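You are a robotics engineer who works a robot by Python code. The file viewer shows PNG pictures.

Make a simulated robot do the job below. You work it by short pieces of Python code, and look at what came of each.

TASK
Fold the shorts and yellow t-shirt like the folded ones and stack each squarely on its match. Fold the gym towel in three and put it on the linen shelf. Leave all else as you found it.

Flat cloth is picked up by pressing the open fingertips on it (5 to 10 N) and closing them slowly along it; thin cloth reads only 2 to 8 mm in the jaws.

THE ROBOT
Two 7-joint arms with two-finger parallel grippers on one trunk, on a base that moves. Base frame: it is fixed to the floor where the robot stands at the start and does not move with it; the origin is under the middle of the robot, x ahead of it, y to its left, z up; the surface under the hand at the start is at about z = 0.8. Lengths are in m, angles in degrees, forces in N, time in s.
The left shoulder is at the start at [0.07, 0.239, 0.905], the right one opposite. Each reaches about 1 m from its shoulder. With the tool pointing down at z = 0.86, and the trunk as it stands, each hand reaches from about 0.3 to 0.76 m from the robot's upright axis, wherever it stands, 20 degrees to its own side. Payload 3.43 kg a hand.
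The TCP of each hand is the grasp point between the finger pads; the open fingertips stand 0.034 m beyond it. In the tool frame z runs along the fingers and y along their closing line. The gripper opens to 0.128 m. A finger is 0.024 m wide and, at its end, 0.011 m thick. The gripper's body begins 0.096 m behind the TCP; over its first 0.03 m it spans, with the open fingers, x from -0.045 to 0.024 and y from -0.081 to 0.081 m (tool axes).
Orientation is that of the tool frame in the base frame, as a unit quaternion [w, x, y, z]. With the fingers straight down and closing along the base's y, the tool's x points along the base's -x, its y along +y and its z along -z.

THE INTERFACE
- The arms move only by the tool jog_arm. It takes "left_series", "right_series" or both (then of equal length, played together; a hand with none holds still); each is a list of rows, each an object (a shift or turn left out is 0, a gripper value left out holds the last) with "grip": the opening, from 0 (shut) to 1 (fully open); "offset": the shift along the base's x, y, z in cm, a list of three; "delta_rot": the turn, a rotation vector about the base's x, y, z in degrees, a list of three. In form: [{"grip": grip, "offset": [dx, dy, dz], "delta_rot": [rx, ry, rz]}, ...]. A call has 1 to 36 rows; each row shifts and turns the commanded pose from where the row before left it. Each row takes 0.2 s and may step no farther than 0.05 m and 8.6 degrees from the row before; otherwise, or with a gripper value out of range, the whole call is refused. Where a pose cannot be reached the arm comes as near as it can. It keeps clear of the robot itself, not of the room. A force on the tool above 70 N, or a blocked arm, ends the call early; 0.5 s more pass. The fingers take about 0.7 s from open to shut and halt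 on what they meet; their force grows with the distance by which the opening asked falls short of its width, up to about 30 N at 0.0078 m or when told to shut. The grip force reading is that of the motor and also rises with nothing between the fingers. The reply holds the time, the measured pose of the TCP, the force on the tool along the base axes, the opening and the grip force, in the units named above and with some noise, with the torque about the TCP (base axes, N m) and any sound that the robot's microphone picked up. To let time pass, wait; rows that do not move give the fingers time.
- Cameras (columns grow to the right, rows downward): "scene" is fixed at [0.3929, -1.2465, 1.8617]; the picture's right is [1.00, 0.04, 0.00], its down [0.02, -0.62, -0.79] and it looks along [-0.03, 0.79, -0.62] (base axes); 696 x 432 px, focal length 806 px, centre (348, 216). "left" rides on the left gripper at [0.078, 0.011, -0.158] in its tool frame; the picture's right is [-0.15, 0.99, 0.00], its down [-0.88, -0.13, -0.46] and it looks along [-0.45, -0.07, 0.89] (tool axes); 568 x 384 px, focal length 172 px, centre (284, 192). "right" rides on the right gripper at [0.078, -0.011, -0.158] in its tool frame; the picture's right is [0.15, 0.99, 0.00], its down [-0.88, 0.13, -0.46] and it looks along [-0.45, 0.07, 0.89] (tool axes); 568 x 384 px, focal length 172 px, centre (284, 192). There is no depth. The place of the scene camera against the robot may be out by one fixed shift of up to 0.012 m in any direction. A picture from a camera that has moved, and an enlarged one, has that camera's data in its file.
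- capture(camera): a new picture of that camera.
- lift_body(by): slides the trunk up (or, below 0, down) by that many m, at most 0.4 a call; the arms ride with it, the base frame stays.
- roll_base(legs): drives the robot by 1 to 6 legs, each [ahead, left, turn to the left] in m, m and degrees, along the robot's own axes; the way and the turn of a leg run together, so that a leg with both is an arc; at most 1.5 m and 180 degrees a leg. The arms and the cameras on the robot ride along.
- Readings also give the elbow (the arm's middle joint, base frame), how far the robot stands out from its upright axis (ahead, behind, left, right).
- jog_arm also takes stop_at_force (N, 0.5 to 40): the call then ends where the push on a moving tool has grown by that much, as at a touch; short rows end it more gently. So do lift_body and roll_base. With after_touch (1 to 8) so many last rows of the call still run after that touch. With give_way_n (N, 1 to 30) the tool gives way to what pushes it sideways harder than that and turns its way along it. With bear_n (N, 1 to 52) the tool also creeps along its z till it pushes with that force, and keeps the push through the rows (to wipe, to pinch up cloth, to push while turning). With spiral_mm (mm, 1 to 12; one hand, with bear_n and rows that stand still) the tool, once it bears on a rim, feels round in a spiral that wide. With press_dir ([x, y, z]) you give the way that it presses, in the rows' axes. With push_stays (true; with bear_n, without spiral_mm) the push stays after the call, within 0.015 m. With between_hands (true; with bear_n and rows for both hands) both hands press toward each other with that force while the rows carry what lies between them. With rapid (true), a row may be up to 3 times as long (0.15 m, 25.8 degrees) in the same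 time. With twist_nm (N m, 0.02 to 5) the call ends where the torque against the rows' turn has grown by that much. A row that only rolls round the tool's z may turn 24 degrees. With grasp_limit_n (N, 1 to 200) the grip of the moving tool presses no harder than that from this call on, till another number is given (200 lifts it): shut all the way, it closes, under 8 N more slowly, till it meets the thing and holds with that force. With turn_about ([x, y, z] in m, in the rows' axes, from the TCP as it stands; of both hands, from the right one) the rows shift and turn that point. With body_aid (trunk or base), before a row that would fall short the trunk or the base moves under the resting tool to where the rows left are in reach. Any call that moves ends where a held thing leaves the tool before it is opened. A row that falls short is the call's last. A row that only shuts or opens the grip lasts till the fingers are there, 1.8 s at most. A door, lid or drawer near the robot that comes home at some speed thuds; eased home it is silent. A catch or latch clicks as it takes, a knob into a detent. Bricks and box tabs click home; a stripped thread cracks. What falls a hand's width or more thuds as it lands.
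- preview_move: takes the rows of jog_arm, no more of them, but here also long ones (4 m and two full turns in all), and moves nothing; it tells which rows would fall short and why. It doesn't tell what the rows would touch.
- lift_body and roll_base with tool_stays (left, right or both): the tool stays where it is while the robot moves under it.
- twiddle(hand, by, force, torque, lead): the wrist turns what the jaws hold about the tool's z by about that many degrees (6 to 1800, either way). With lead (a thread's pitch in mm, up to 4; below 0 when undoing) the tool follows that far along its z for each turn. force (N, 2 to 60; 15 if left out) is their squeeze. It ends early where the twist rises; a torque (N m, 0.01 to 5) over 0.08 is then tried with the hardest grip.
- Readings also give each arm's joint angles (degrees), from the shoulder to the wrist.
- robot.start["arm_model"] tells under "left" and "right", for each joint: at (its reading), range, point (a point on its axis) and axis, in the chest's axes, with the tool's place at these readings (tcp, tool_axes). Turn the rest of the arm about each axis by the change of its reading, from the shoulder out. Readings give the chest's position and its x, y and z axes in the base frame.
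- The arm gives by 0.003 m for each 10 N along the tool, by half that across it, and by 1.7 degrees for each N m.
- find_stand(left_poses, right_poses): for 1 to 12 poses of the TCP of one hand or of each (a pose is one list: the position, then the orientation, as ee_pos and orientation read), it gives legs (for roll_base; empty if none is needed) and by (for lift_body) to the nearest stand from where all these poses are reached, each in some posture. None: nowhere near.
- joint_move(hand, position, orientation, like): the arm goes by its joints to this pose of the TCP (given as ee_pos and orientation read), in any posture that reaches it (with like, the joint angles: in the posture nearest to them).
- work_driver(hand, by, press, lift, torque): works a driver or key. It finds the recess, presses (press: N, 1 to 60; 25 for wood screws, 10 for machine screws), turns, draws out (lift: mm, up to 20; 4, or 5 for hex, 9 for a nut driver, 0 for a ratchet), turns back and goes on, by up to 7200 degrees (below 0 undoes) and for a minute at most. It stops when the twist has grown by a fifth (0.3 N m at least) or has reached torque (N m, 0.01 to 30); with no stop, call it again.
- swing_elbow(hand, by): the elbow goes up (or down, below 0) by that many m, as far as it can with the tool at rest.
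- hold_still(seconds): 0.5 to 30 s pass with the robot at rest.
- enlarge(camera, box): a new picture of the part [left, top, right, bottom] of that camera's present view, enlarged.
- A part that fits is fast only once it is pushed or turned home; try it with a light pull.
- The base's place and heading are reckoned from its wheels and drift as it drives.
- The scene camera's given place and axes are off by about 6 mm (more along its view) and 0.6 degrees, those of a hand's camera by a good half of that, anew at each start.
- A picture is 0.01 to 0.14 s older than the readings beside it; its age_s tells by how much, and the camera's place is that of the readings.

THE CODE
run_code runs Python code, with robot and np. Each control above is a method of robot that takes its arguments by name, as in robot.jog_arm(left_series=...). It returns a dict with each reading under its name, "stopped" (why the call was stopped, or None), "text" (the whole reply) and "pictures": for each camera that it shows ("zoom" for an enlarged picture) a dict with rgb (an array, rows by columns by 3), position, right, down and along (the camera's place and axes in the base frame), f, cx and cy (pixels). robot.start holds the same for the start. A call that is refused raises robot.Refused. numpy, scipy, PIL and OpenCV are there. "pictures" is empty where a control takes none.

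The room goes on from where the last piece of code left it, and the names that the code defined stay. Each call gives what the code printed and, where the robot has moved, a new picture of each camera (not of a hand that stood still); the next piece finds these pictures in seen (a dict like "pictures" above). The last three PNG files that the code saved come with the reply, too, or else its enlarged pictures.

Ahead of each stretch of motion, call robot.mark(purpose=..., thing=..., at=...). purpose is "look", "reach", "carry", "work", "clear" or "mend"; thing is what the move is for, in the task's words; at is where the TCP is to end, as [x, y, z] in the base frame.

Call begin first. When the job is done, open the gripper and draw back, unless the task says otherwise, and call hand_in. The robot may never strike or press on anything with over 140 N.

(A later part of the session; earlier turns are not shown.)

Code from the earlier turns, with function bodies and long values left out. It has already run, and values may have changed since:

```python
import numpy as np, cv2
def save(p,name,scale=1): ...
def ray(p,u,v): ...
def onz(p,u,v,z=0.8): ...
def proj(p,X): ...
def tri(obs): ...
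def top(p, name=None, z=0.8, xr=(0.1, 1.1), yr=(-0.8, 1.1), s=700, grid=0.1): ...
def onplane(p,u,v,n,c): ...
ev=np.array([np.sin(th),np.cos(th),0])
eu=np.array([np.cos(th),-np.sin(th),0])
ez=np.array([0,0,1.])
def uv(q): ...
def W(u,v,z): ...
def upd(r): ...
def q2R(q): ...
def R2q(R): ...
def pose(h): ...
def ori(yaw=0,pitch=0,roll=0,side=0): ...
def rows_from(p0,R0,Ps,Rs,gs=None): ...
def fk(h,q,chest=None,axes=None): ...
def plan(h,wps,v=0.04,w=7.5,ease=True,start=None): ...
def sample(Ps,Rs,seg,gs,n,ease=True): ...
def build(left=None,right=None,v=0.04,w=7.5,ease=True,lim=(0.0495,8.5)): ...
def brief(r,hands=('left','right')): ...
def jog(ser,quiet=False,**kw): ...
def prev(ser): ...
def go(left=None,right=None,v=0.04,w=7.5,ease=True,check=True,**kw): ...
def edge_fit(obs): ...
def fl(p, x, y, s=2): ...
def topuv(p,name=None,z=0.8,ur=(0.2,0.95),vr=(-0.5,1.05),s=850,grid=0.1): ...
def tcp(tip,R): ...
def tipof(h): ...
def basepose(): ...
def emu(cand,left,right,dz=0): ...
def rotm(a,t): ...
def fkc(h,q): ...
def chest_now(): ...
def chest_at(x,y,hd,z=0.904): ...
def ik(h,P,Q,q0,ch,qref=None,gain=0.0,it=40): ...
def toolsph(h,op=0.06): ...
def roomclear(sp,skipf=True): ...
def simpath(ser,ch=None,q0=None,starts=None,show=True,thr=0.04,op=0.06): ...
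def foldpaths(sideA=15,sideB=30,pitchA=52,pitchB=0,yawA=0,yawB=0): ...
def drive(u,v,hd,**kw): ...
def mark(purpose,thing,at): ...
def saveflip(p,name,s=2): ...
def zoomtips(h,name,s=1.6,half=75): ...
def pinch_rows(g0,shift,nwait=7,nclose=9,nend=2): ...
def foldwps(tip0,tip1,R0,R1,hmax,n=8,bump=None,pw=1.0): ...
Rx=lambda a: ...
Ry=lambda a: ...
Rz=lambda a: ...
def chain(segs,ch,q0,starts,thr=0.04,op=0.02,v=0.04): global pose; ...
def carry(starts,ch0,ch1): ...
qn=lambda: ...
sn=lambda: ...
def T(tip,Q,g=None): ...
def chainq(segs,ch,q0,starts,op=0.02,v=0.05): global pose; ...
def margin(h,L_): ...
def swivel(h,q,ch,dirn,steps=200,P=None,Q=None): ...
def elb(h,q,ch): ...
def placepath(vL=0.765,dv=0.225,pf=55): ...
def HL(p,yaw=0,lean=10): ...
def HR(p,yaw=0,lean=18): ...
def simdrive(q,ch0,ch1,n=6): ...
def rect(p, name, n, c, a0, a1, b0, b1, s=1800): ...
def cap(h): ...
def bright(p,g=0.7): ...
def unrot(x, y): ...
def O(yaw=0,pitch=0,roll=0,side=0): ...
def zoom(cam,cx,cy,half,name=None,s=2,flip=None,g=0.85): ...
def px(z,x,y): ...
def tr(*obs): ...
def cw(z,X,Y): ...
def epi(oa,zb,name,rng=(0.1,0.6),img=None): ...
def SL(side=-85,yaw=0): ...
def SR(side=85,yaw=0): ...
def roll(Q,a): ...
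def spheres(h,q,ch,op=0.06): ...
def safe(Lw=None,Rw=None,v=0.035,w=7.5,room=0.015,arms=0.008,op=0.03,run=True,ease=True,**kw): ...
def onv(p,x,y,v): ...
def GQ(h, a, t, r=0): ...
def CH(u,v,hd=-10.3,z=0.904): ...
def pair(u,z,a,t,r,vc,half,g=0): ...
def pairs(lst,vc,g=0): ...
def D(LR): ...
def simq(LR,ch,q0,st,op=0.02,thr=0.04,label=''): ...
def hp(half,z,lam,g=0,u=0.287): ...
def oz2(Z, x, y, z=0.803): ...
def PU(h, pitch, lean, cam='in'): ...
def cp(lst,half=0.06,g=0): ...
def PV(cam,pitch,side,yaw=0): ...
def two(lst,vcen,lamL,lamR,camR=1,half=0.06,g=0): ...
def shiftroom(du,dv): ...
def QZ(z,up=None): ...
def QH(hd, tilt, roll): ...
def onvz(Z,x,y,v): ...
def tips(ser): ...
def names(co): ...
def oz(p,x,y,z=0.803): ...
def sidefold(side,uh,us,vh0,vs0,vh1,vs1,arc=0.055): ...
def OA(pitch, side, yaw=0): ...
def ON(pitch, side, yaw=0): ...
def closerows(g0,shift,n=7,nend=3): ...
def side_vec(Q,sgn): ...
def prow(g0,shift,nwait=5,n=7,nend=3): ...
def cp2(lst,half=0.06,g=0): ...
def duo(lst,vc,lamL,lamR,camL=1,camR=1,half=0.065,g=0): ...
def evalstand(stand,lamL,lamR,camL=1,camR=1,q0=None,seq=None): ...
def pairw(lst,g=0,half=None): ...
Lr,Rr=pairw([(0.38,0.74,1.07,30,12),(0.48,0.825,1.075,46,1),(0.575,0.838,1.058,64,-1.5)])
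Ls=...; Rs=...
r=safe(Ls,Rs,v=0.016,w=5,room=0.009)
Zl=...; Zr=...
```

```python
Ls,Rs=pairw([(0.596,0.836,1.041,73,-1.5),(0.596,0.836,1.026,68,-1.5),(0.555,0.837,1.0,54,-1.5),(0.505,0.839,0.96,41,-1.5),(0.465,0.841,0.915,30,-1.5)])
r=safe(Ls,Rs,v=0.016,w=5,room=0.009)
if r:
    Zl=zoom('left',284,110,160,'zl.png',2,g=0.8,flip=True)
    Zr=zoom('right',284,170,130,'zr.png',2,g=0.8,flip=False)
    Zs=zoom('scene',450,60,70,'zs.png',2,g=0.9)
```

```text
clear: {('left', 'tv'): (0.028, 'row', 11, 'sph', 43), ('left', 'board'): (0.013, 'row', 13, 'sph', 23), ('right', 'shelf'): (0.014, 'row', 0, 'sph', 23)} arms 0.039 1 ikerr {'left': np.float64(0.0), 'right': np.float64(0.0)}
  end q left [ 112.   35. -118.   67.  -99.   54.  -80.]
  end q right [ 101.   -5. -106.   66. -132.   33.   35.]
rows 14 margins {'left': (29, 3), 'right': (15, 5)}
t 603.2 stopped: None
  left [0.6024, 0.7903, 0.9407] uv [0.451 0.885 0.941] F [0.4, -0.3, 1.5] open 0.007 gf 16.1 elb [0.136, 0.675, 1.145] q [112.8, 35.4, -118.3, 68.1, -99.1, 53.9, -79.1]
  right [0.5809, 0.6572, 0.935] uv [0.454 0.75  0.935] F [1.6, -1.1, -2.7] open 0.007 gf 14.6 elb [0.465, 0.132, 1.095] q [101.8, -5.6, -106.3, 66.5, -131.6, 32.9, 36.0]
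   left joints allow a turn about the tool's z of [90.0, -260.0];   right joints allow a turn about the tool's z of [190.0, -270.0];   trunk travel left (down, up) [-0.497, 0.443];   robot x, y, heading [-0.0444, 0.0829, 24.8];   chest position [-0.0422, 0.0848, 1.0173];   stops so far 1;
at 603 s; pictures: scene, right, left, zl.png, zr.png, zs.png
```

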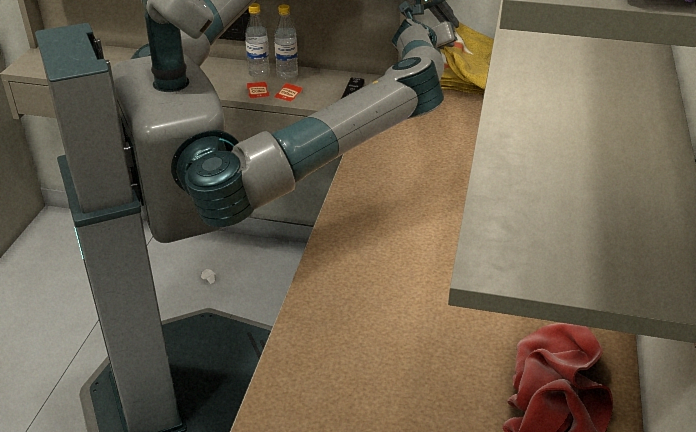

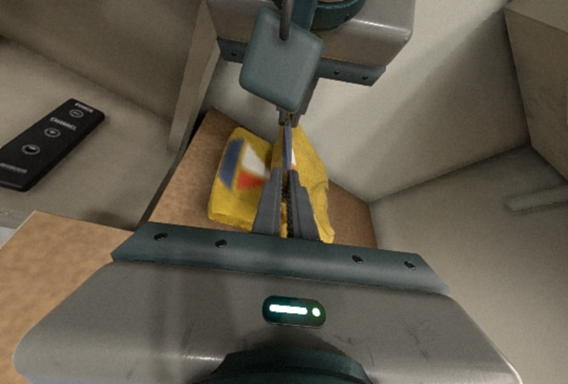

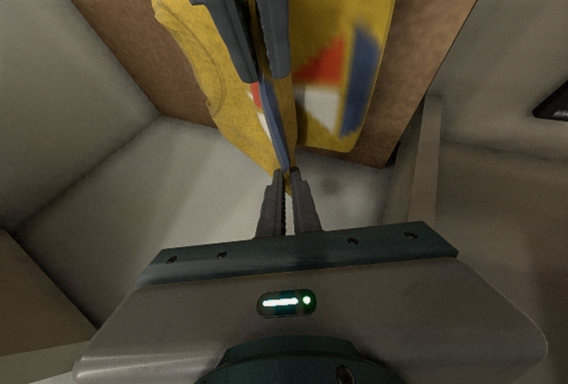

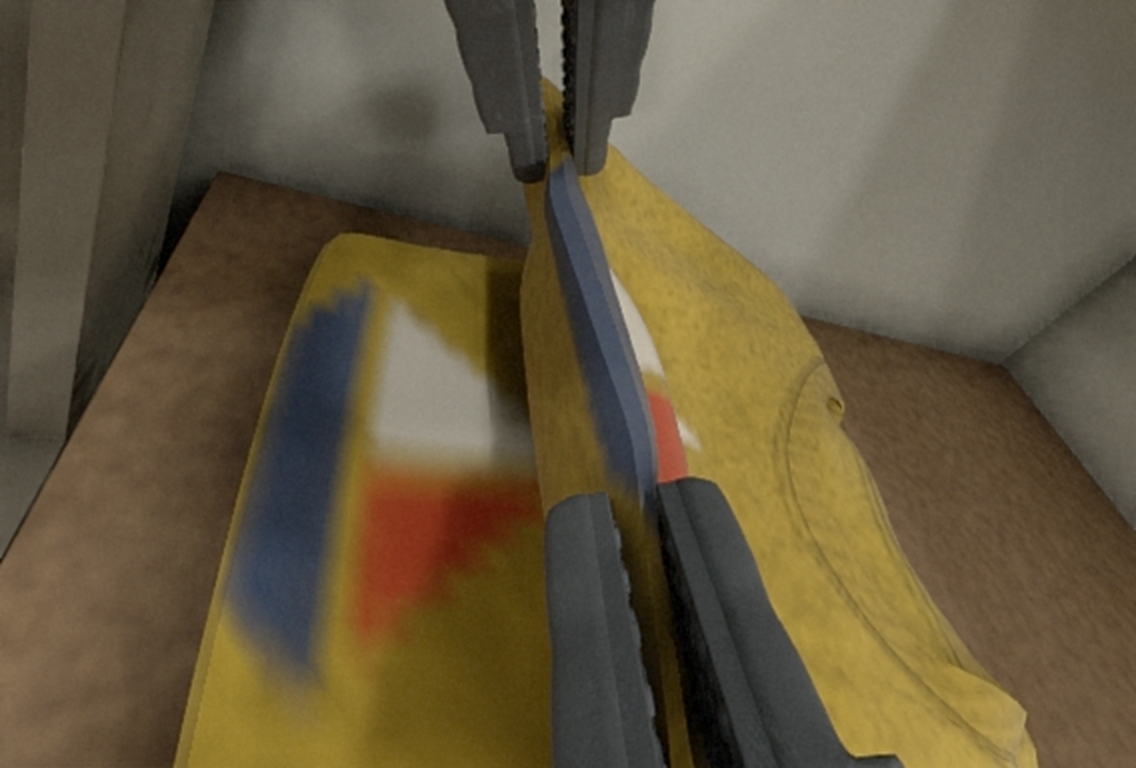

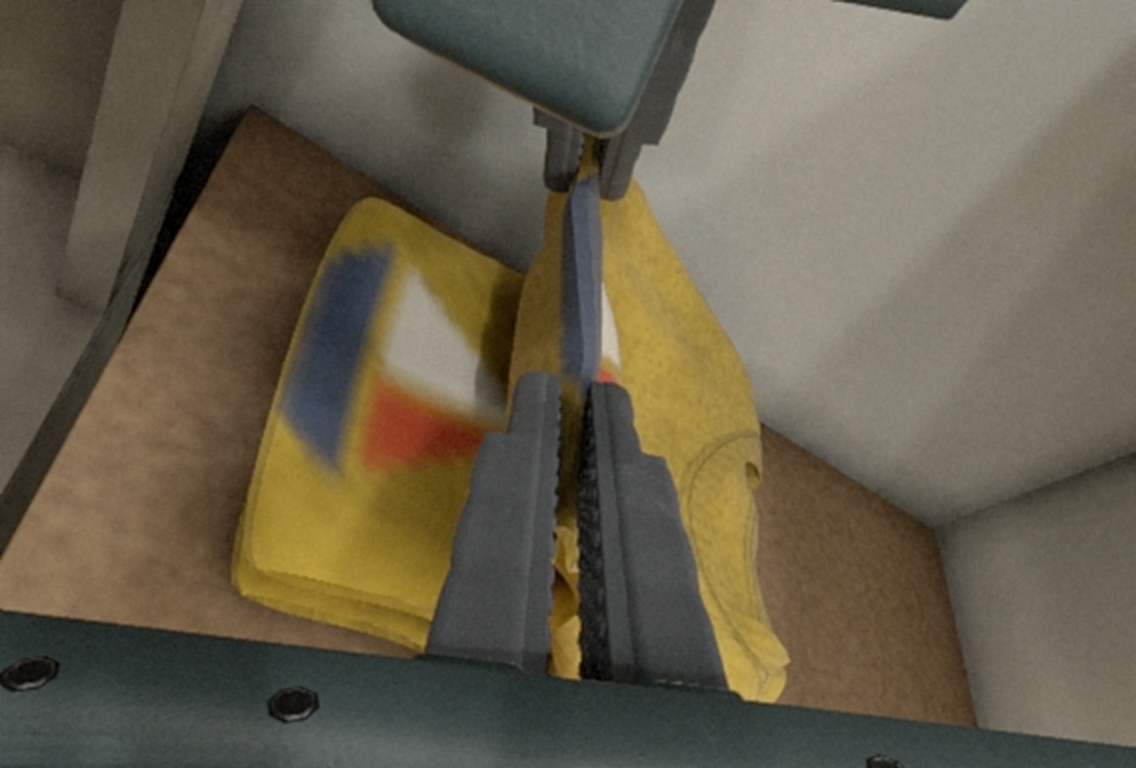

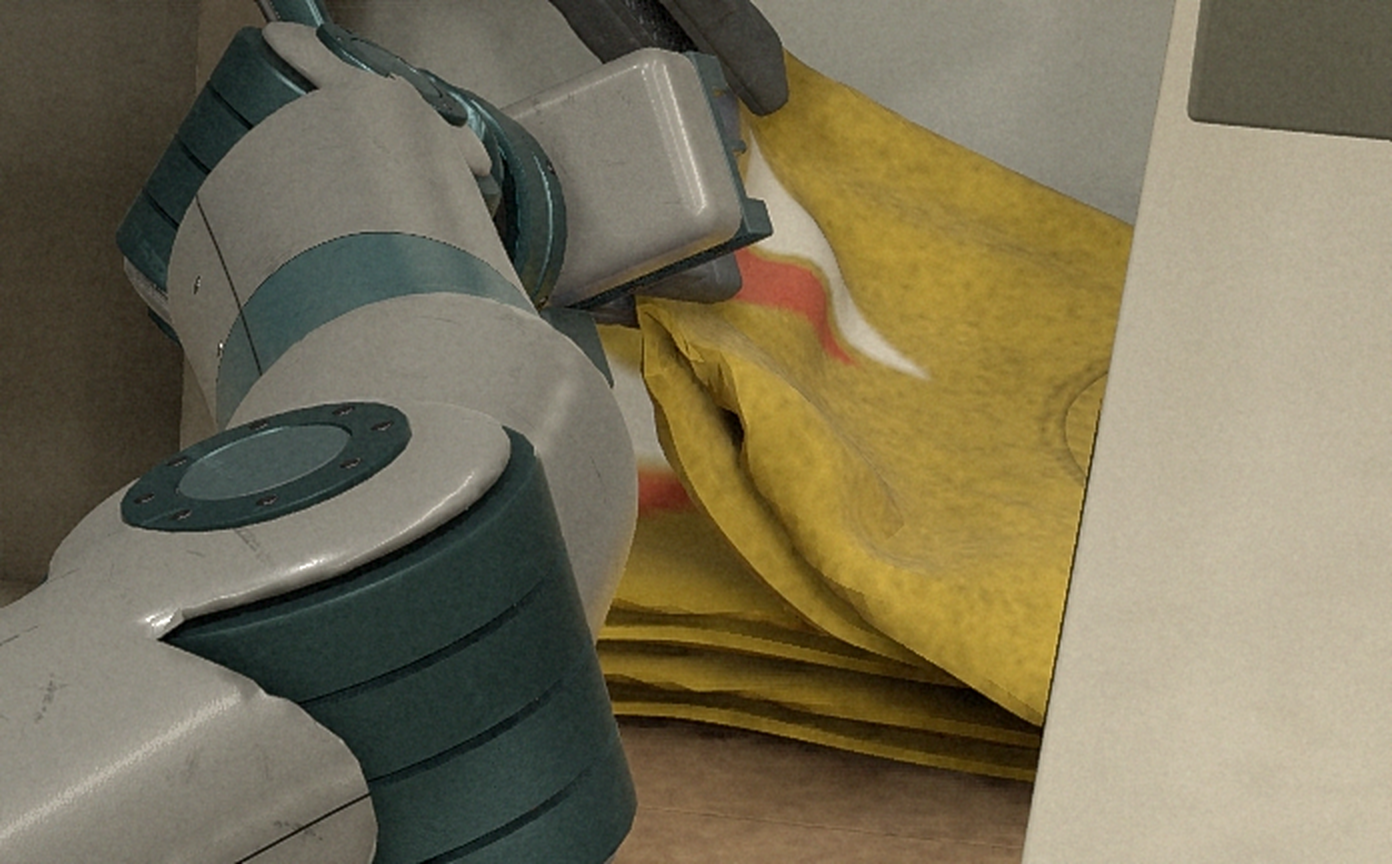

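```python
print('neck',tr((Zl,785,452),(Zr,684,492),(Zs,1045,415)))
print('sail',tr((Zl,697,447),(Zs,925,377)))
print('L collar',tr((Zl,842,405),(Zr,757,472)),'R collar',tr((Zl,1027,712),(Zr,788,660)))
print('match',[oz2(Zl,x,y,0.83).tolist() for x,y in [(335,238),(240,480),(180,760),(395,300),(370,460)]],[oz2(Zr,x,y,0.83).tolist() for x,y in [(362,200),(280,385),(252,565),(415,270),(378,378)]])
print(tr((Zl,395,298),(Zr,415,270)),tr((Zl,372,462),(Zr,380,372)))
Zl2=zoom('left',190,50,74,'zl.png',2,g=0.75,flip=True)
```

```text
neck (array([0.546, 0.816, 0.878]), array([0.01 , 0.009, 0.007]))
sail (array([0.51 , 0.823, 0.879]), array([0.003, 0.003]))
L collar (array([0.645, 0.878, 0.839]), array([0.002, 0.002])) R collar (array([0.648, 0.773, 0.843]), array([0.002, 0.002]))
match [[0.409, 0.922, 0.83], [0.399, 0.832, 0.83], [0.402, 0.781, 0.83], [0.435, 0.898, 0.83], [0.432, 0.84, 0.83]] [[0.412, 0.921, 0.83], [0.404, 0.815, 0.83], [0.413, 0.749, 0.83], [0.442, 0.899, 0.83], [0.437, 0.836, 0.83]]
(array([0.436, 0.892, 0.837]), array([0.003, 0.003])) (array([0.435, 0.839, 0.831]), array([0.002, 0.002]))
at 603 s; pictures: zl.png
```

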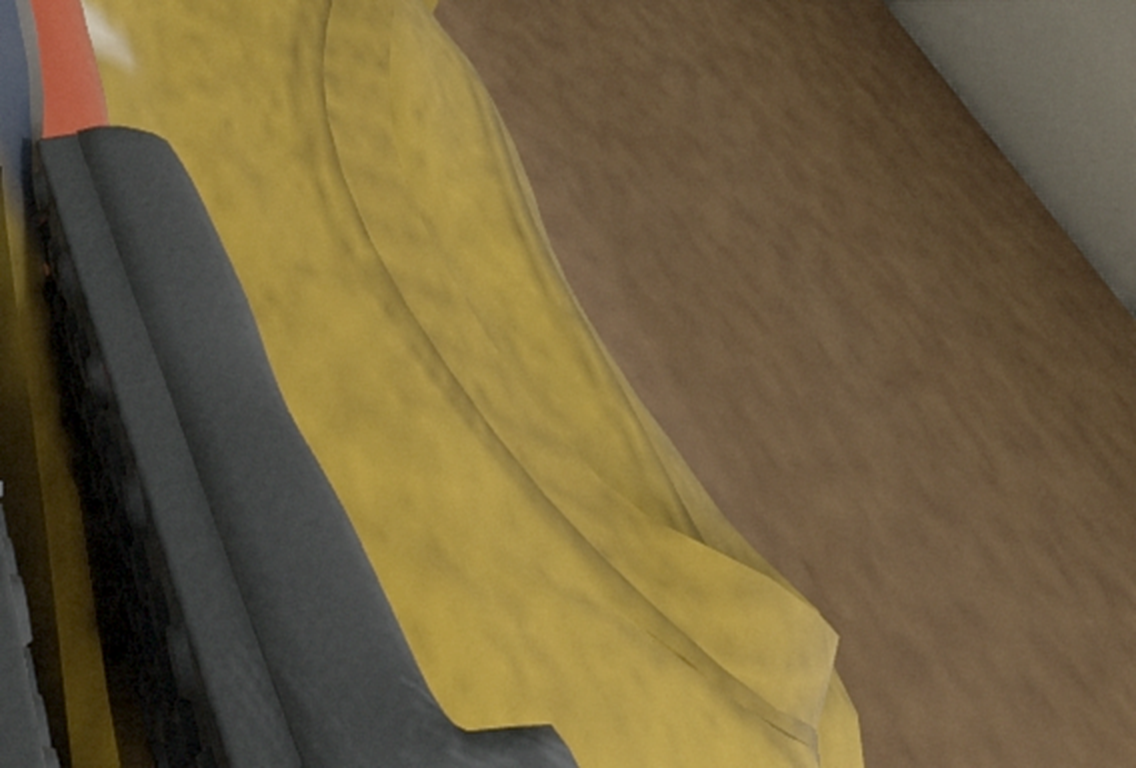

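```python
print('board',tr((Zl,8,437),(Zr,57,290)),tr((Zl,66,440),(Zr,106,311)))
Ls,Rs=pairw([(0.445,0.843,0.888,24,-1.5),(0.431,0.845,0.858,18,-1.5)])
r=safe(Ls,Rs,v=0.012,w=5,room=0.008)
if r:
    Zl=zoom('left',284,110,160,'zl.png',2,g=0.8,flip=True)
    Zr=zoom('right',284,170,130,'zr.png',2,g=0.8,flip=False)
    Zs=zoom('scene',450,60,70,'zs.png',2,g=0.9)
```

```text
board (array([0.319, 0.897, 0.716]), array([0.001, 0.001])) (array([0.339, 0.896, 0.717]), array([0.001, 0.001]))
clear: {('left', 'tv'): (0.028, 'row', 0, 'sph', 43), ('left', 'board'): (0.01, 'row', 5, 'sph', 23)} arms 0.041 2 ikerr {'left': np.float64(0.0), 'right': np.float64(0.0)}
  end q left [ 110.   33. -121.   65.  -97.   60.  -85.]
  end q right [  95.   -6. -104.   66. -130.   30.   40.]
rows 7 margins {'left': (26, 3), 'right': (17, 2)}
t 605.4 stopped: None
  left [0.5753, 0.7987, 0.8881] uv [0.423 0.889 0.888] F [0.8, -0.6, 4.7] open 0.007 gf 16.5 elb [0.151, 0.67, 1.132] q [110.4, 33.7, -120.9, 66.3, -97.6, 60.6, -84.9]
  right [0.5515, 0.6663, 0.8799] uv [0.423 0.754 0.88 ] F [1.5, -1.7, -0.5] open 0.007 gf 14.3 elb [0.468, 0.138, 1.051] q [95.5, -6.1, -103.2, 66.3, -130.5, 31.5, 39.5]
   left joints allow a turn about the tool's z of [80.0, -260.0];   right joints allow a turn about the tool's z of [190.0, -290.0];   trunk travel left (down, up) [-0.497, 0.443];   robot x, y, heading [-0.0444, 0.0829, 24.8];   chest position [-0.0425, 0.0843, 1.0173];   stops so far 1;
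at 606 s; pictures: scene, right, left, zl.png, zr.png, zs.png
```

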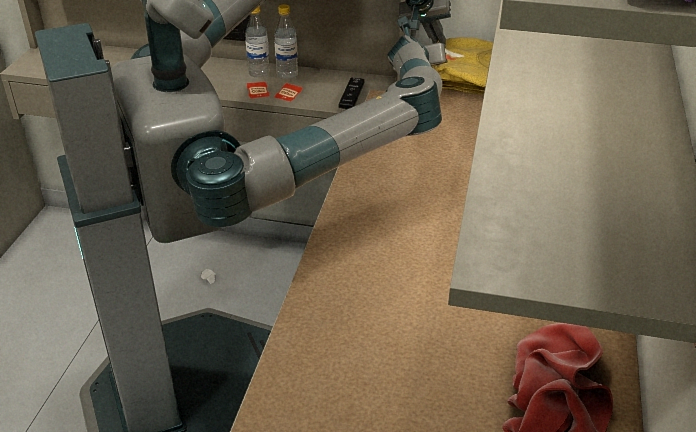

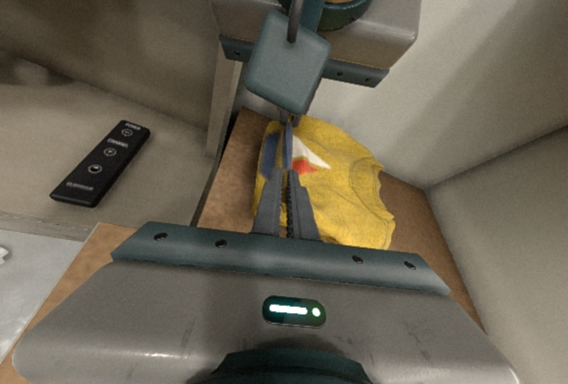

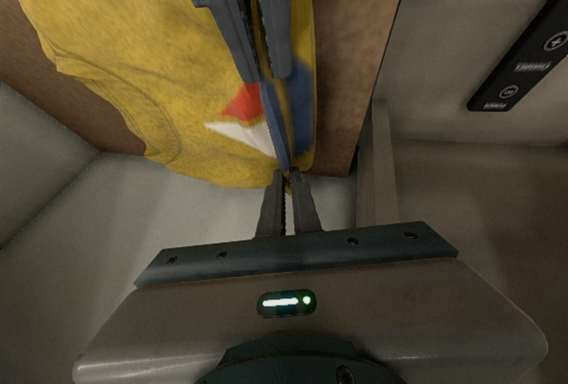

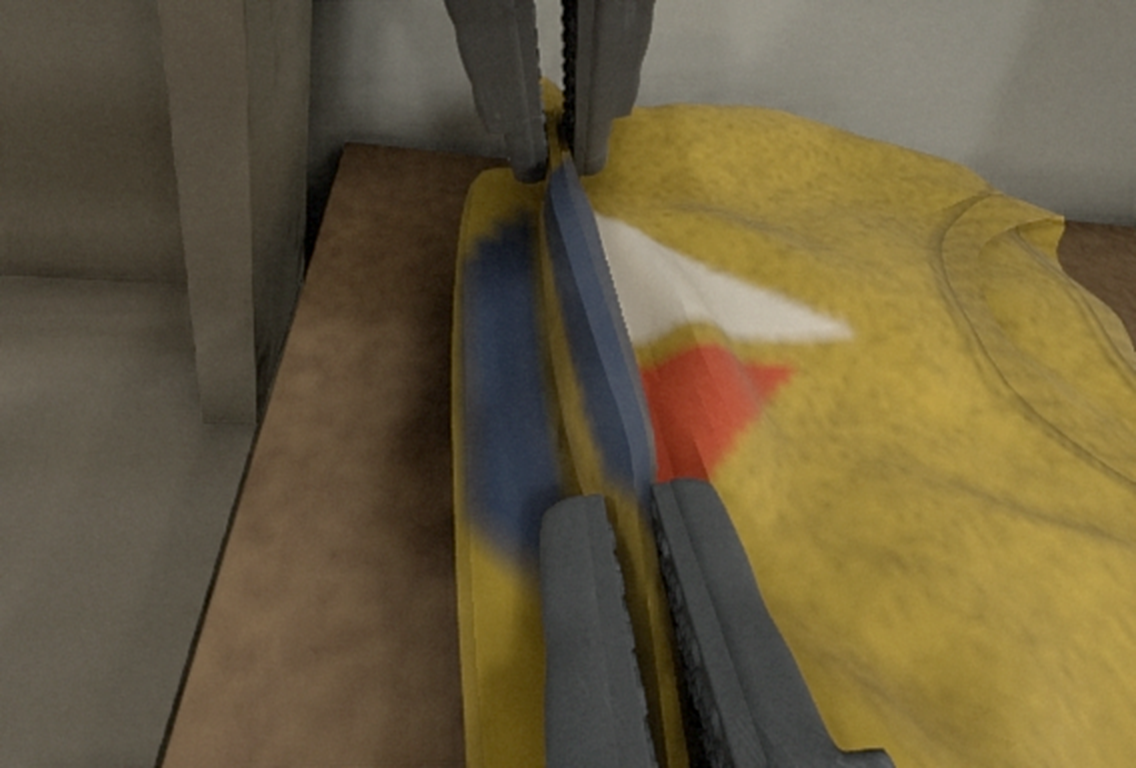

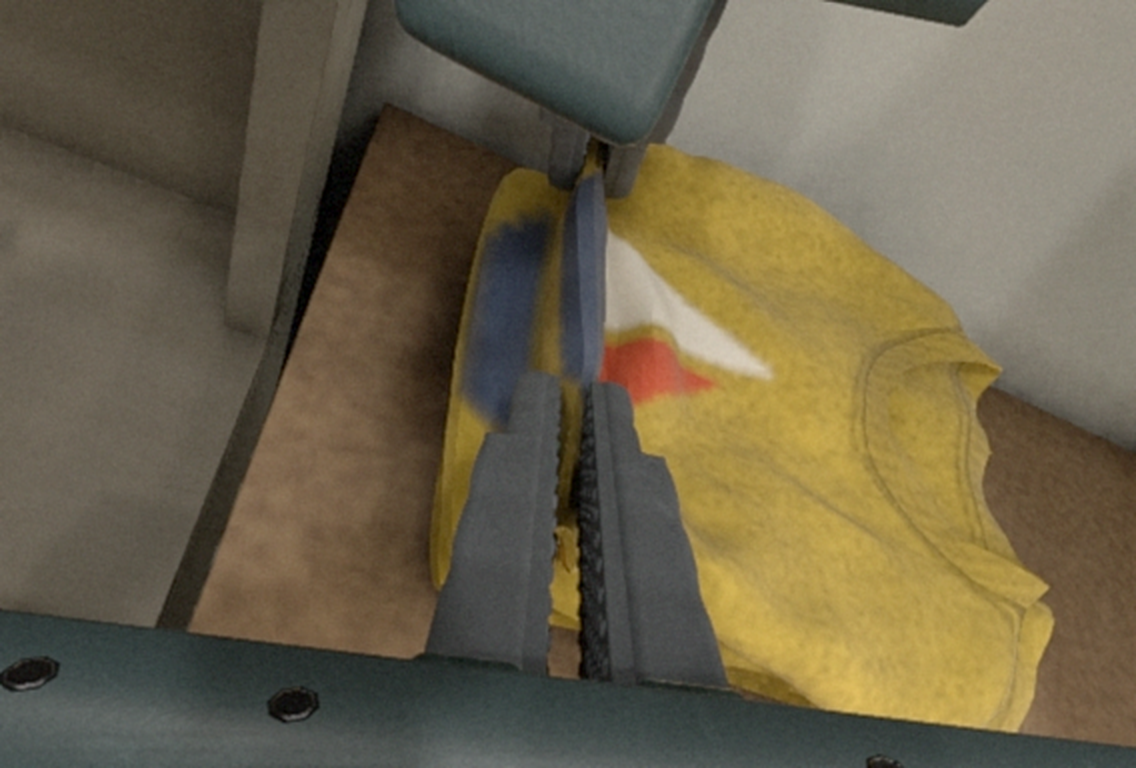

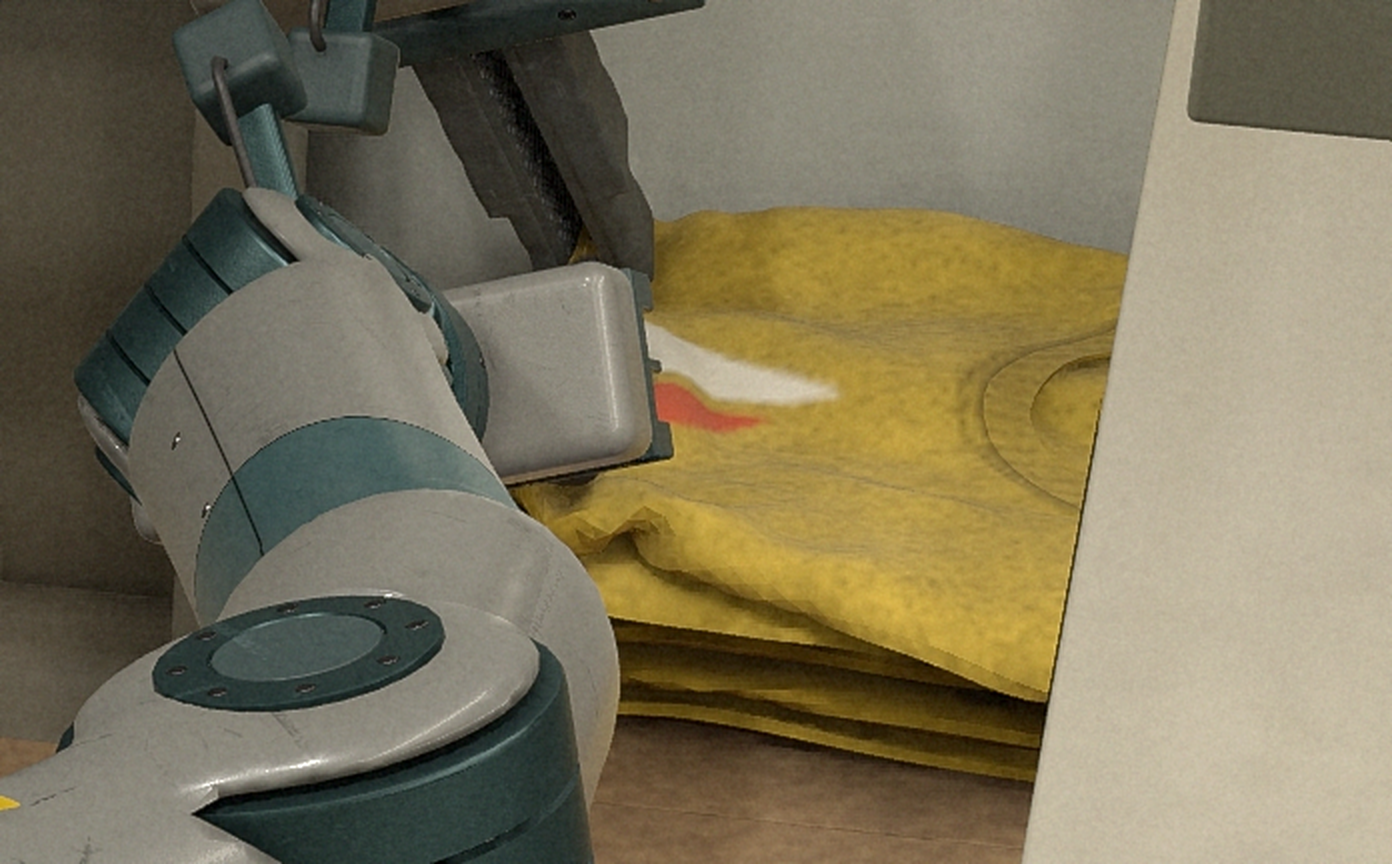

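```python
print('L collar',tr((Zl,1063,218),(Zr,1000,370)))
print('sail',tr((Zl,853,335),(Zr,773,377),(Zs,838,395)),tr((Zl,853,335),(Zr,773,377)))
print('R collar',oz2(Zr,1048,587,0.85),'R shoulder',oz2(Zr,1020,730,0.85),'L edge',oz2(Zl,780,110,0.87),oz2(Zl,960,170,0.86))
print('scene right edge',[oz2(Zs,x,y,0.845).tolist() for x,y in [(640,560),(850,640),(1040,700)]],'match',[oz2(Zs,x,y,0.83).tolist() for x,y in [(620,617),(850,648)]])
print('scene left edge',[oz2(Zs,x,y,0.865).tolist() for x,y in [(700,212),(900,210),(1110,252)]])
```

```text
L collar (array([0.649, 0.895, 0.856]), array([0.001, 0.001]))
sail (array([0.489, 0.817, 0.874]), array([0.005, 0.006, 0.004])) (array([0.518, 0.844, 0.847]), array([0.002, 0.002]))
R collar [0.645 0.788 0.85 ] R shoulder [0.605 0.727 0.85 ] L edge [0.524 0.931 0.87 ] [0.61  0.916 0.86 ]
scene right edge [[0.441, 0.763, 0.845], [0.5, 0.731, 0.845], [0.552, 0.71, 0.845]] match [[0.438, 0.758, 0.83], [0.499, 0.755, 0.83]]
scene left edge [[0.435, 0.932, 0.865], [0.49, 0.946, 0.865], [0.55, 0.932, 0.865]]
at 606 s; pictures: none, as the robot has not moved
```

```python
for nm,(x,y) in dict(m_sail=(875,482),m_red=(790,487),m_neck=(1003,490),sail=(838,395),red=(765,422),neck=(985,410)).items(): print(nm,np.round(onvz(Zs,x,y,0.845),3))
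for z in (0.85,0.86,0.87):
    print(z,'sail',oz2(Zl,853,335,z),oz2(Zr,773,377,z),'neck',oz2(Zl,950,290,z),oz2(Zr,868,440,z),'Lcol',oz2(Zl,1063,218,z),oz2(Zr,1000,370,z))
topuv(cap('right'),'tr.png',0.86,(0.3,0.75),(0.6,1.05),1900,0.05)
topuv(cap('left'),'tl.png',0.86,(0.3,0.75),(0.6,1.05),1900,0.05)
```

```text
m_sail [0.496 0.845 0.832]
m_red [0.473 0.845 0.828]
m_neck [0.531 0.845 0.834]
sail [0.484 0.845 0.857]
red [0.465 0.845 0.847]
neck [0.524 0.845 0.857]
0.85 sail [0.512 0.84  0.85 ] [0.518 0.843 0.85 ] neck [0.563 0.859 0.85 ] [0.561 0.829 0.85 ] Lcol [0.661 0.902 0.85 ] [0.661 0.906 0.85 ]
0.86 sail [0.501 0.833 0.86 ] [0.508 0.832 0.86 ] neck [0.548 0.85  0.86 ] [0.549 0.819 0.86 ] Lcol [0.639 0.89  0.86 ] [0.643 0.891 0.86 ]
0.87 sail [0.491 0.825 0.87 ] [0.499 0.82  0.87 ] neck [0.534 0.841 0.87 ] [0.537 0.809 0.87 ] Lcol [0.617 0.877 0.87 ] [0.625 0.876 0.87 ]
at 606 s; pictures: tr.png, tl.png
```

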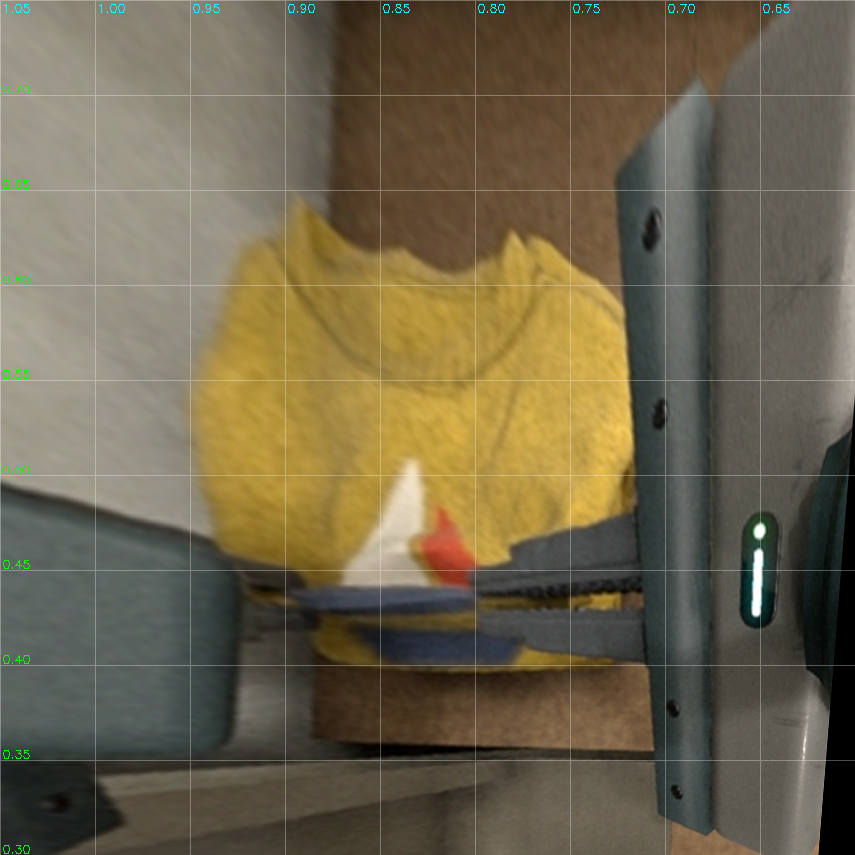

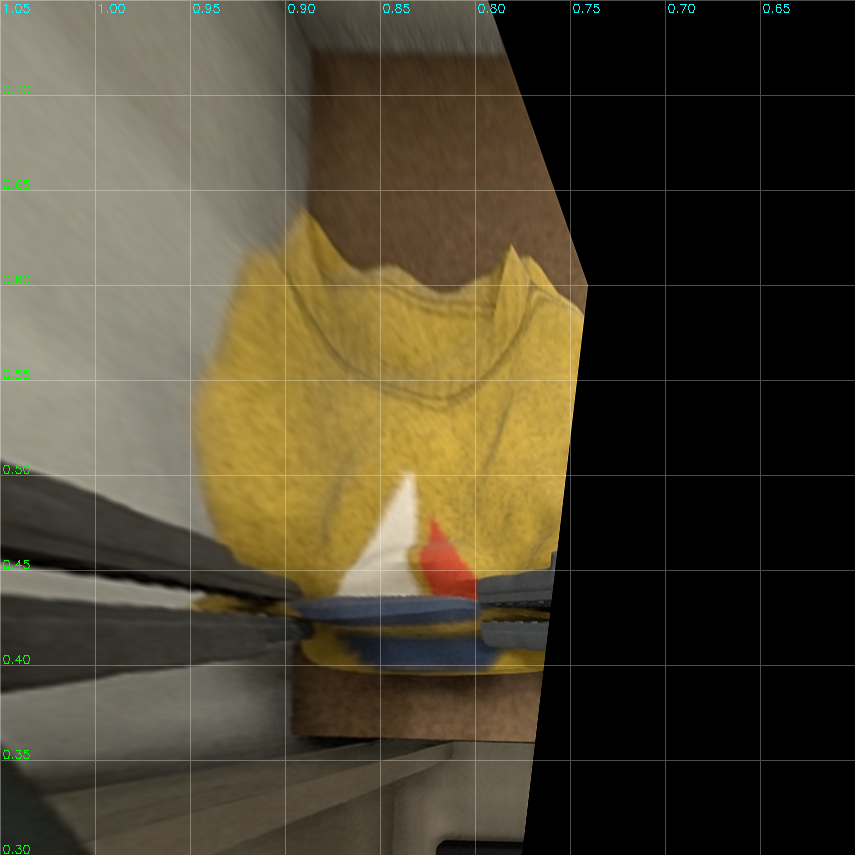

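```python
rows=[{'grip':0.2,'offset':list(-0.5*eu+0.15*ez)},{'grip':0.2,'offset':list(-0.2*eu)},{'offset':list(-1.0*eu+0.2*ez-0.1*ev)},{'offset':list(-1.1*eu+0.15*ez-0.2*ev)},{'offset':list(-0.8*eu+0.5*ez-0.3*ev)}]
ser={'left_series':rows,'right_series':rows}
o=simpath(ser,op=0.03)
mark('clear','yellow t-shirt',W(0.45,0.76,0.98))
if min([x[0] for x in o[1].values()]+[1])>0.006:
    r=jog(ser,quiet=True)
    Ls,Rs=pairw([(0.40,0.82,0.90,15,-1.5),(0.46,0.80,0.96,12,0)],g=0.2)
    Rs[-1]=T(W(0.46,0.68,0.96),PV(1,12,55),0.2)
    r=safe(Ls,Rs,v=0.03,room=0.006)
    Zl=zoom('left',284,95,140,'zl.png',2,g=0.8,flip=True)
    topuv(Zl,'tl.png',0.858,(0.3,0.75),(0.6,1.05),1900,0.05)
    Zs=zoom('scene',450,60,70,'zs.png',2,g=0.9)
```

```text
clear: {('left', 'tv'): (0.025, 'row', 3, 'sph', 43), ('left', 'board'): (0.01, 'row', 0, 'sph', 23)} arms 0.039 0 ikerr {'left': np.float64(0.0), 'right': np.float64(0.0)}
  end q left [ 113.   38. -122.   74.  -99.   61.  -82.]
  end q right [  96.   -6. -102.   72. -134.   36.   45.]
clear: {('left', 'tv'): (0.032, 'row', 0, 'sph', 43), ('left', 'board'): (0.02, 'row', 0, 'sph', 6), ('right', 'shelf'): (0.016, 'row', 6, 'sph', 46)} arms 0.039 0 ikerr {'left': np.float64(0.0), 'right': np.float64(0.0)}
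  end q left [ 115.   23. -119.   54.  -90.   75.  -92.]
  end q right [ 107.    9. -101.   82. -107.   36.   30.]
rows 7 margins {'left': (25, 3), 'right': (18, 2)}
t 609.1 stopped: None
  left [0.5969, 0.7501, 0.9894] uv [0.453 0.845 0.989] F [-0.6, -1.1, 0.8] open 0.0253 gf 0.1 elb [0.192, 0.616, 1.179] q [115.9, 24.0, -118.7, 55.4, -89.4, 74.8, -92.3]
  right [0.566, 0.5598, 0.9794] uv [0.457 0.652 0.979] F [0.2, -0.9, -3.2] open 0.0259 gf 0.2 elb [0.505, 0.033, 1.136] q [106.8, 8.8, -100.3, 82.7, -108.1, 36.5, 29.7]
   left joints allow a turn about the tool's z of [70.0, -260.0];   right joints allow a turn about the tool's z of [190.0, -290.0];   trunk travel left (down, up) [-0.497, 0.443];   robot x, y, heading [-0.0445, 0.0829, 24.8];   chest position [-0.0419, 0.0841, 1.0169];   stops so far 1;
at 609 s; pictures: scene, right, left, zl.png, tl.png, zs.png
```

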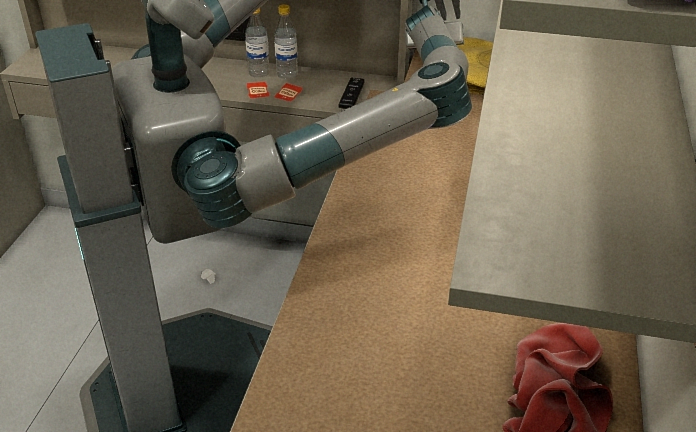

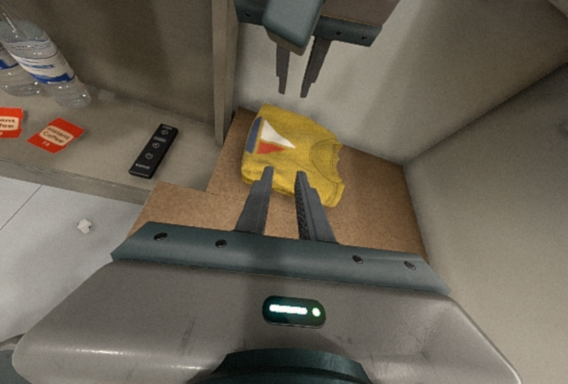

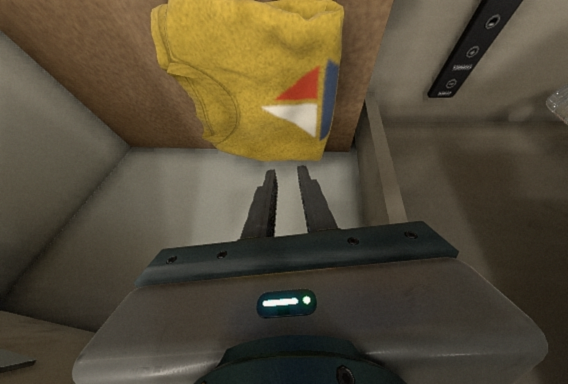

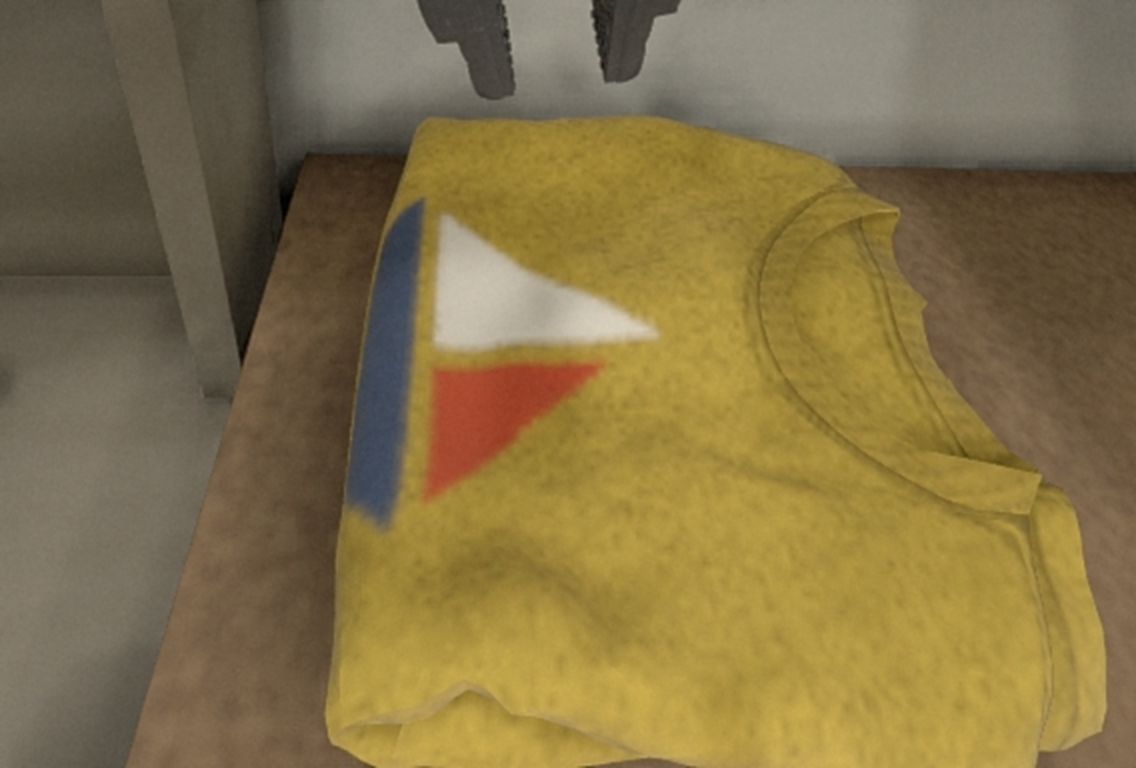

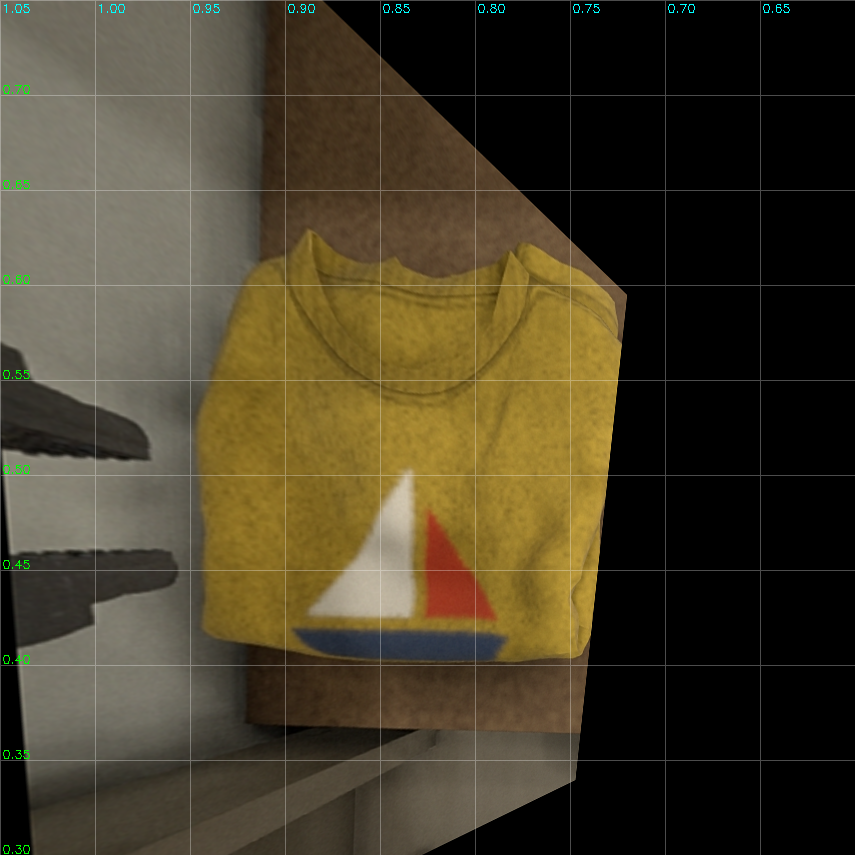

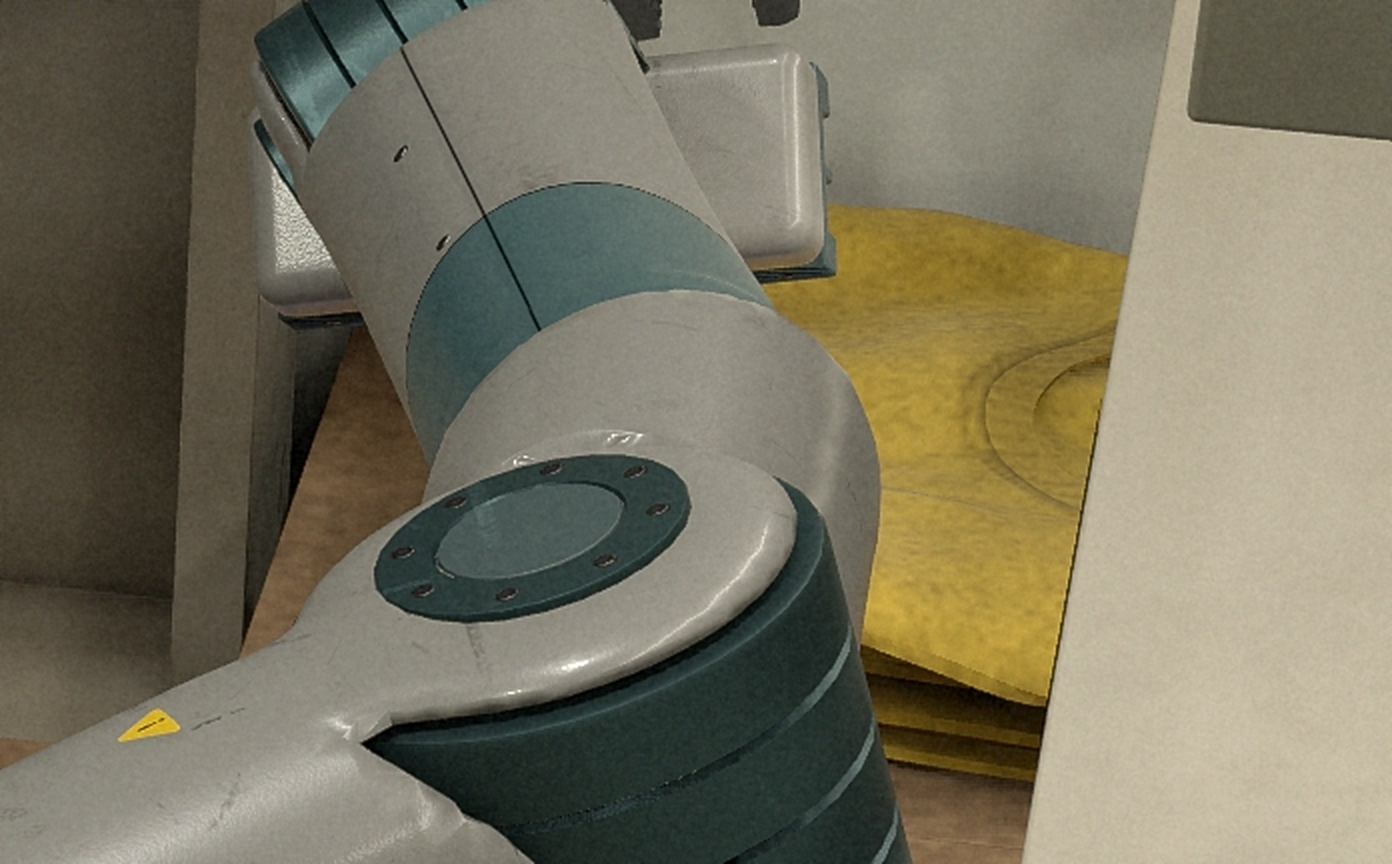

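```python
Zr=zoom('right',295,160,85,'zr.png',2,g=0.8,flip=False)
topuv(Zr,'tr.png',0.85,(0.3,0.75),(0.6,1.05),1900,0.05)
Zl2=zoom('left',250,45,120,'zl.png',2,g=0.8,flip=True)
```

```text
at 609 s; pictures: zr.png, tr.png, zl.png
```

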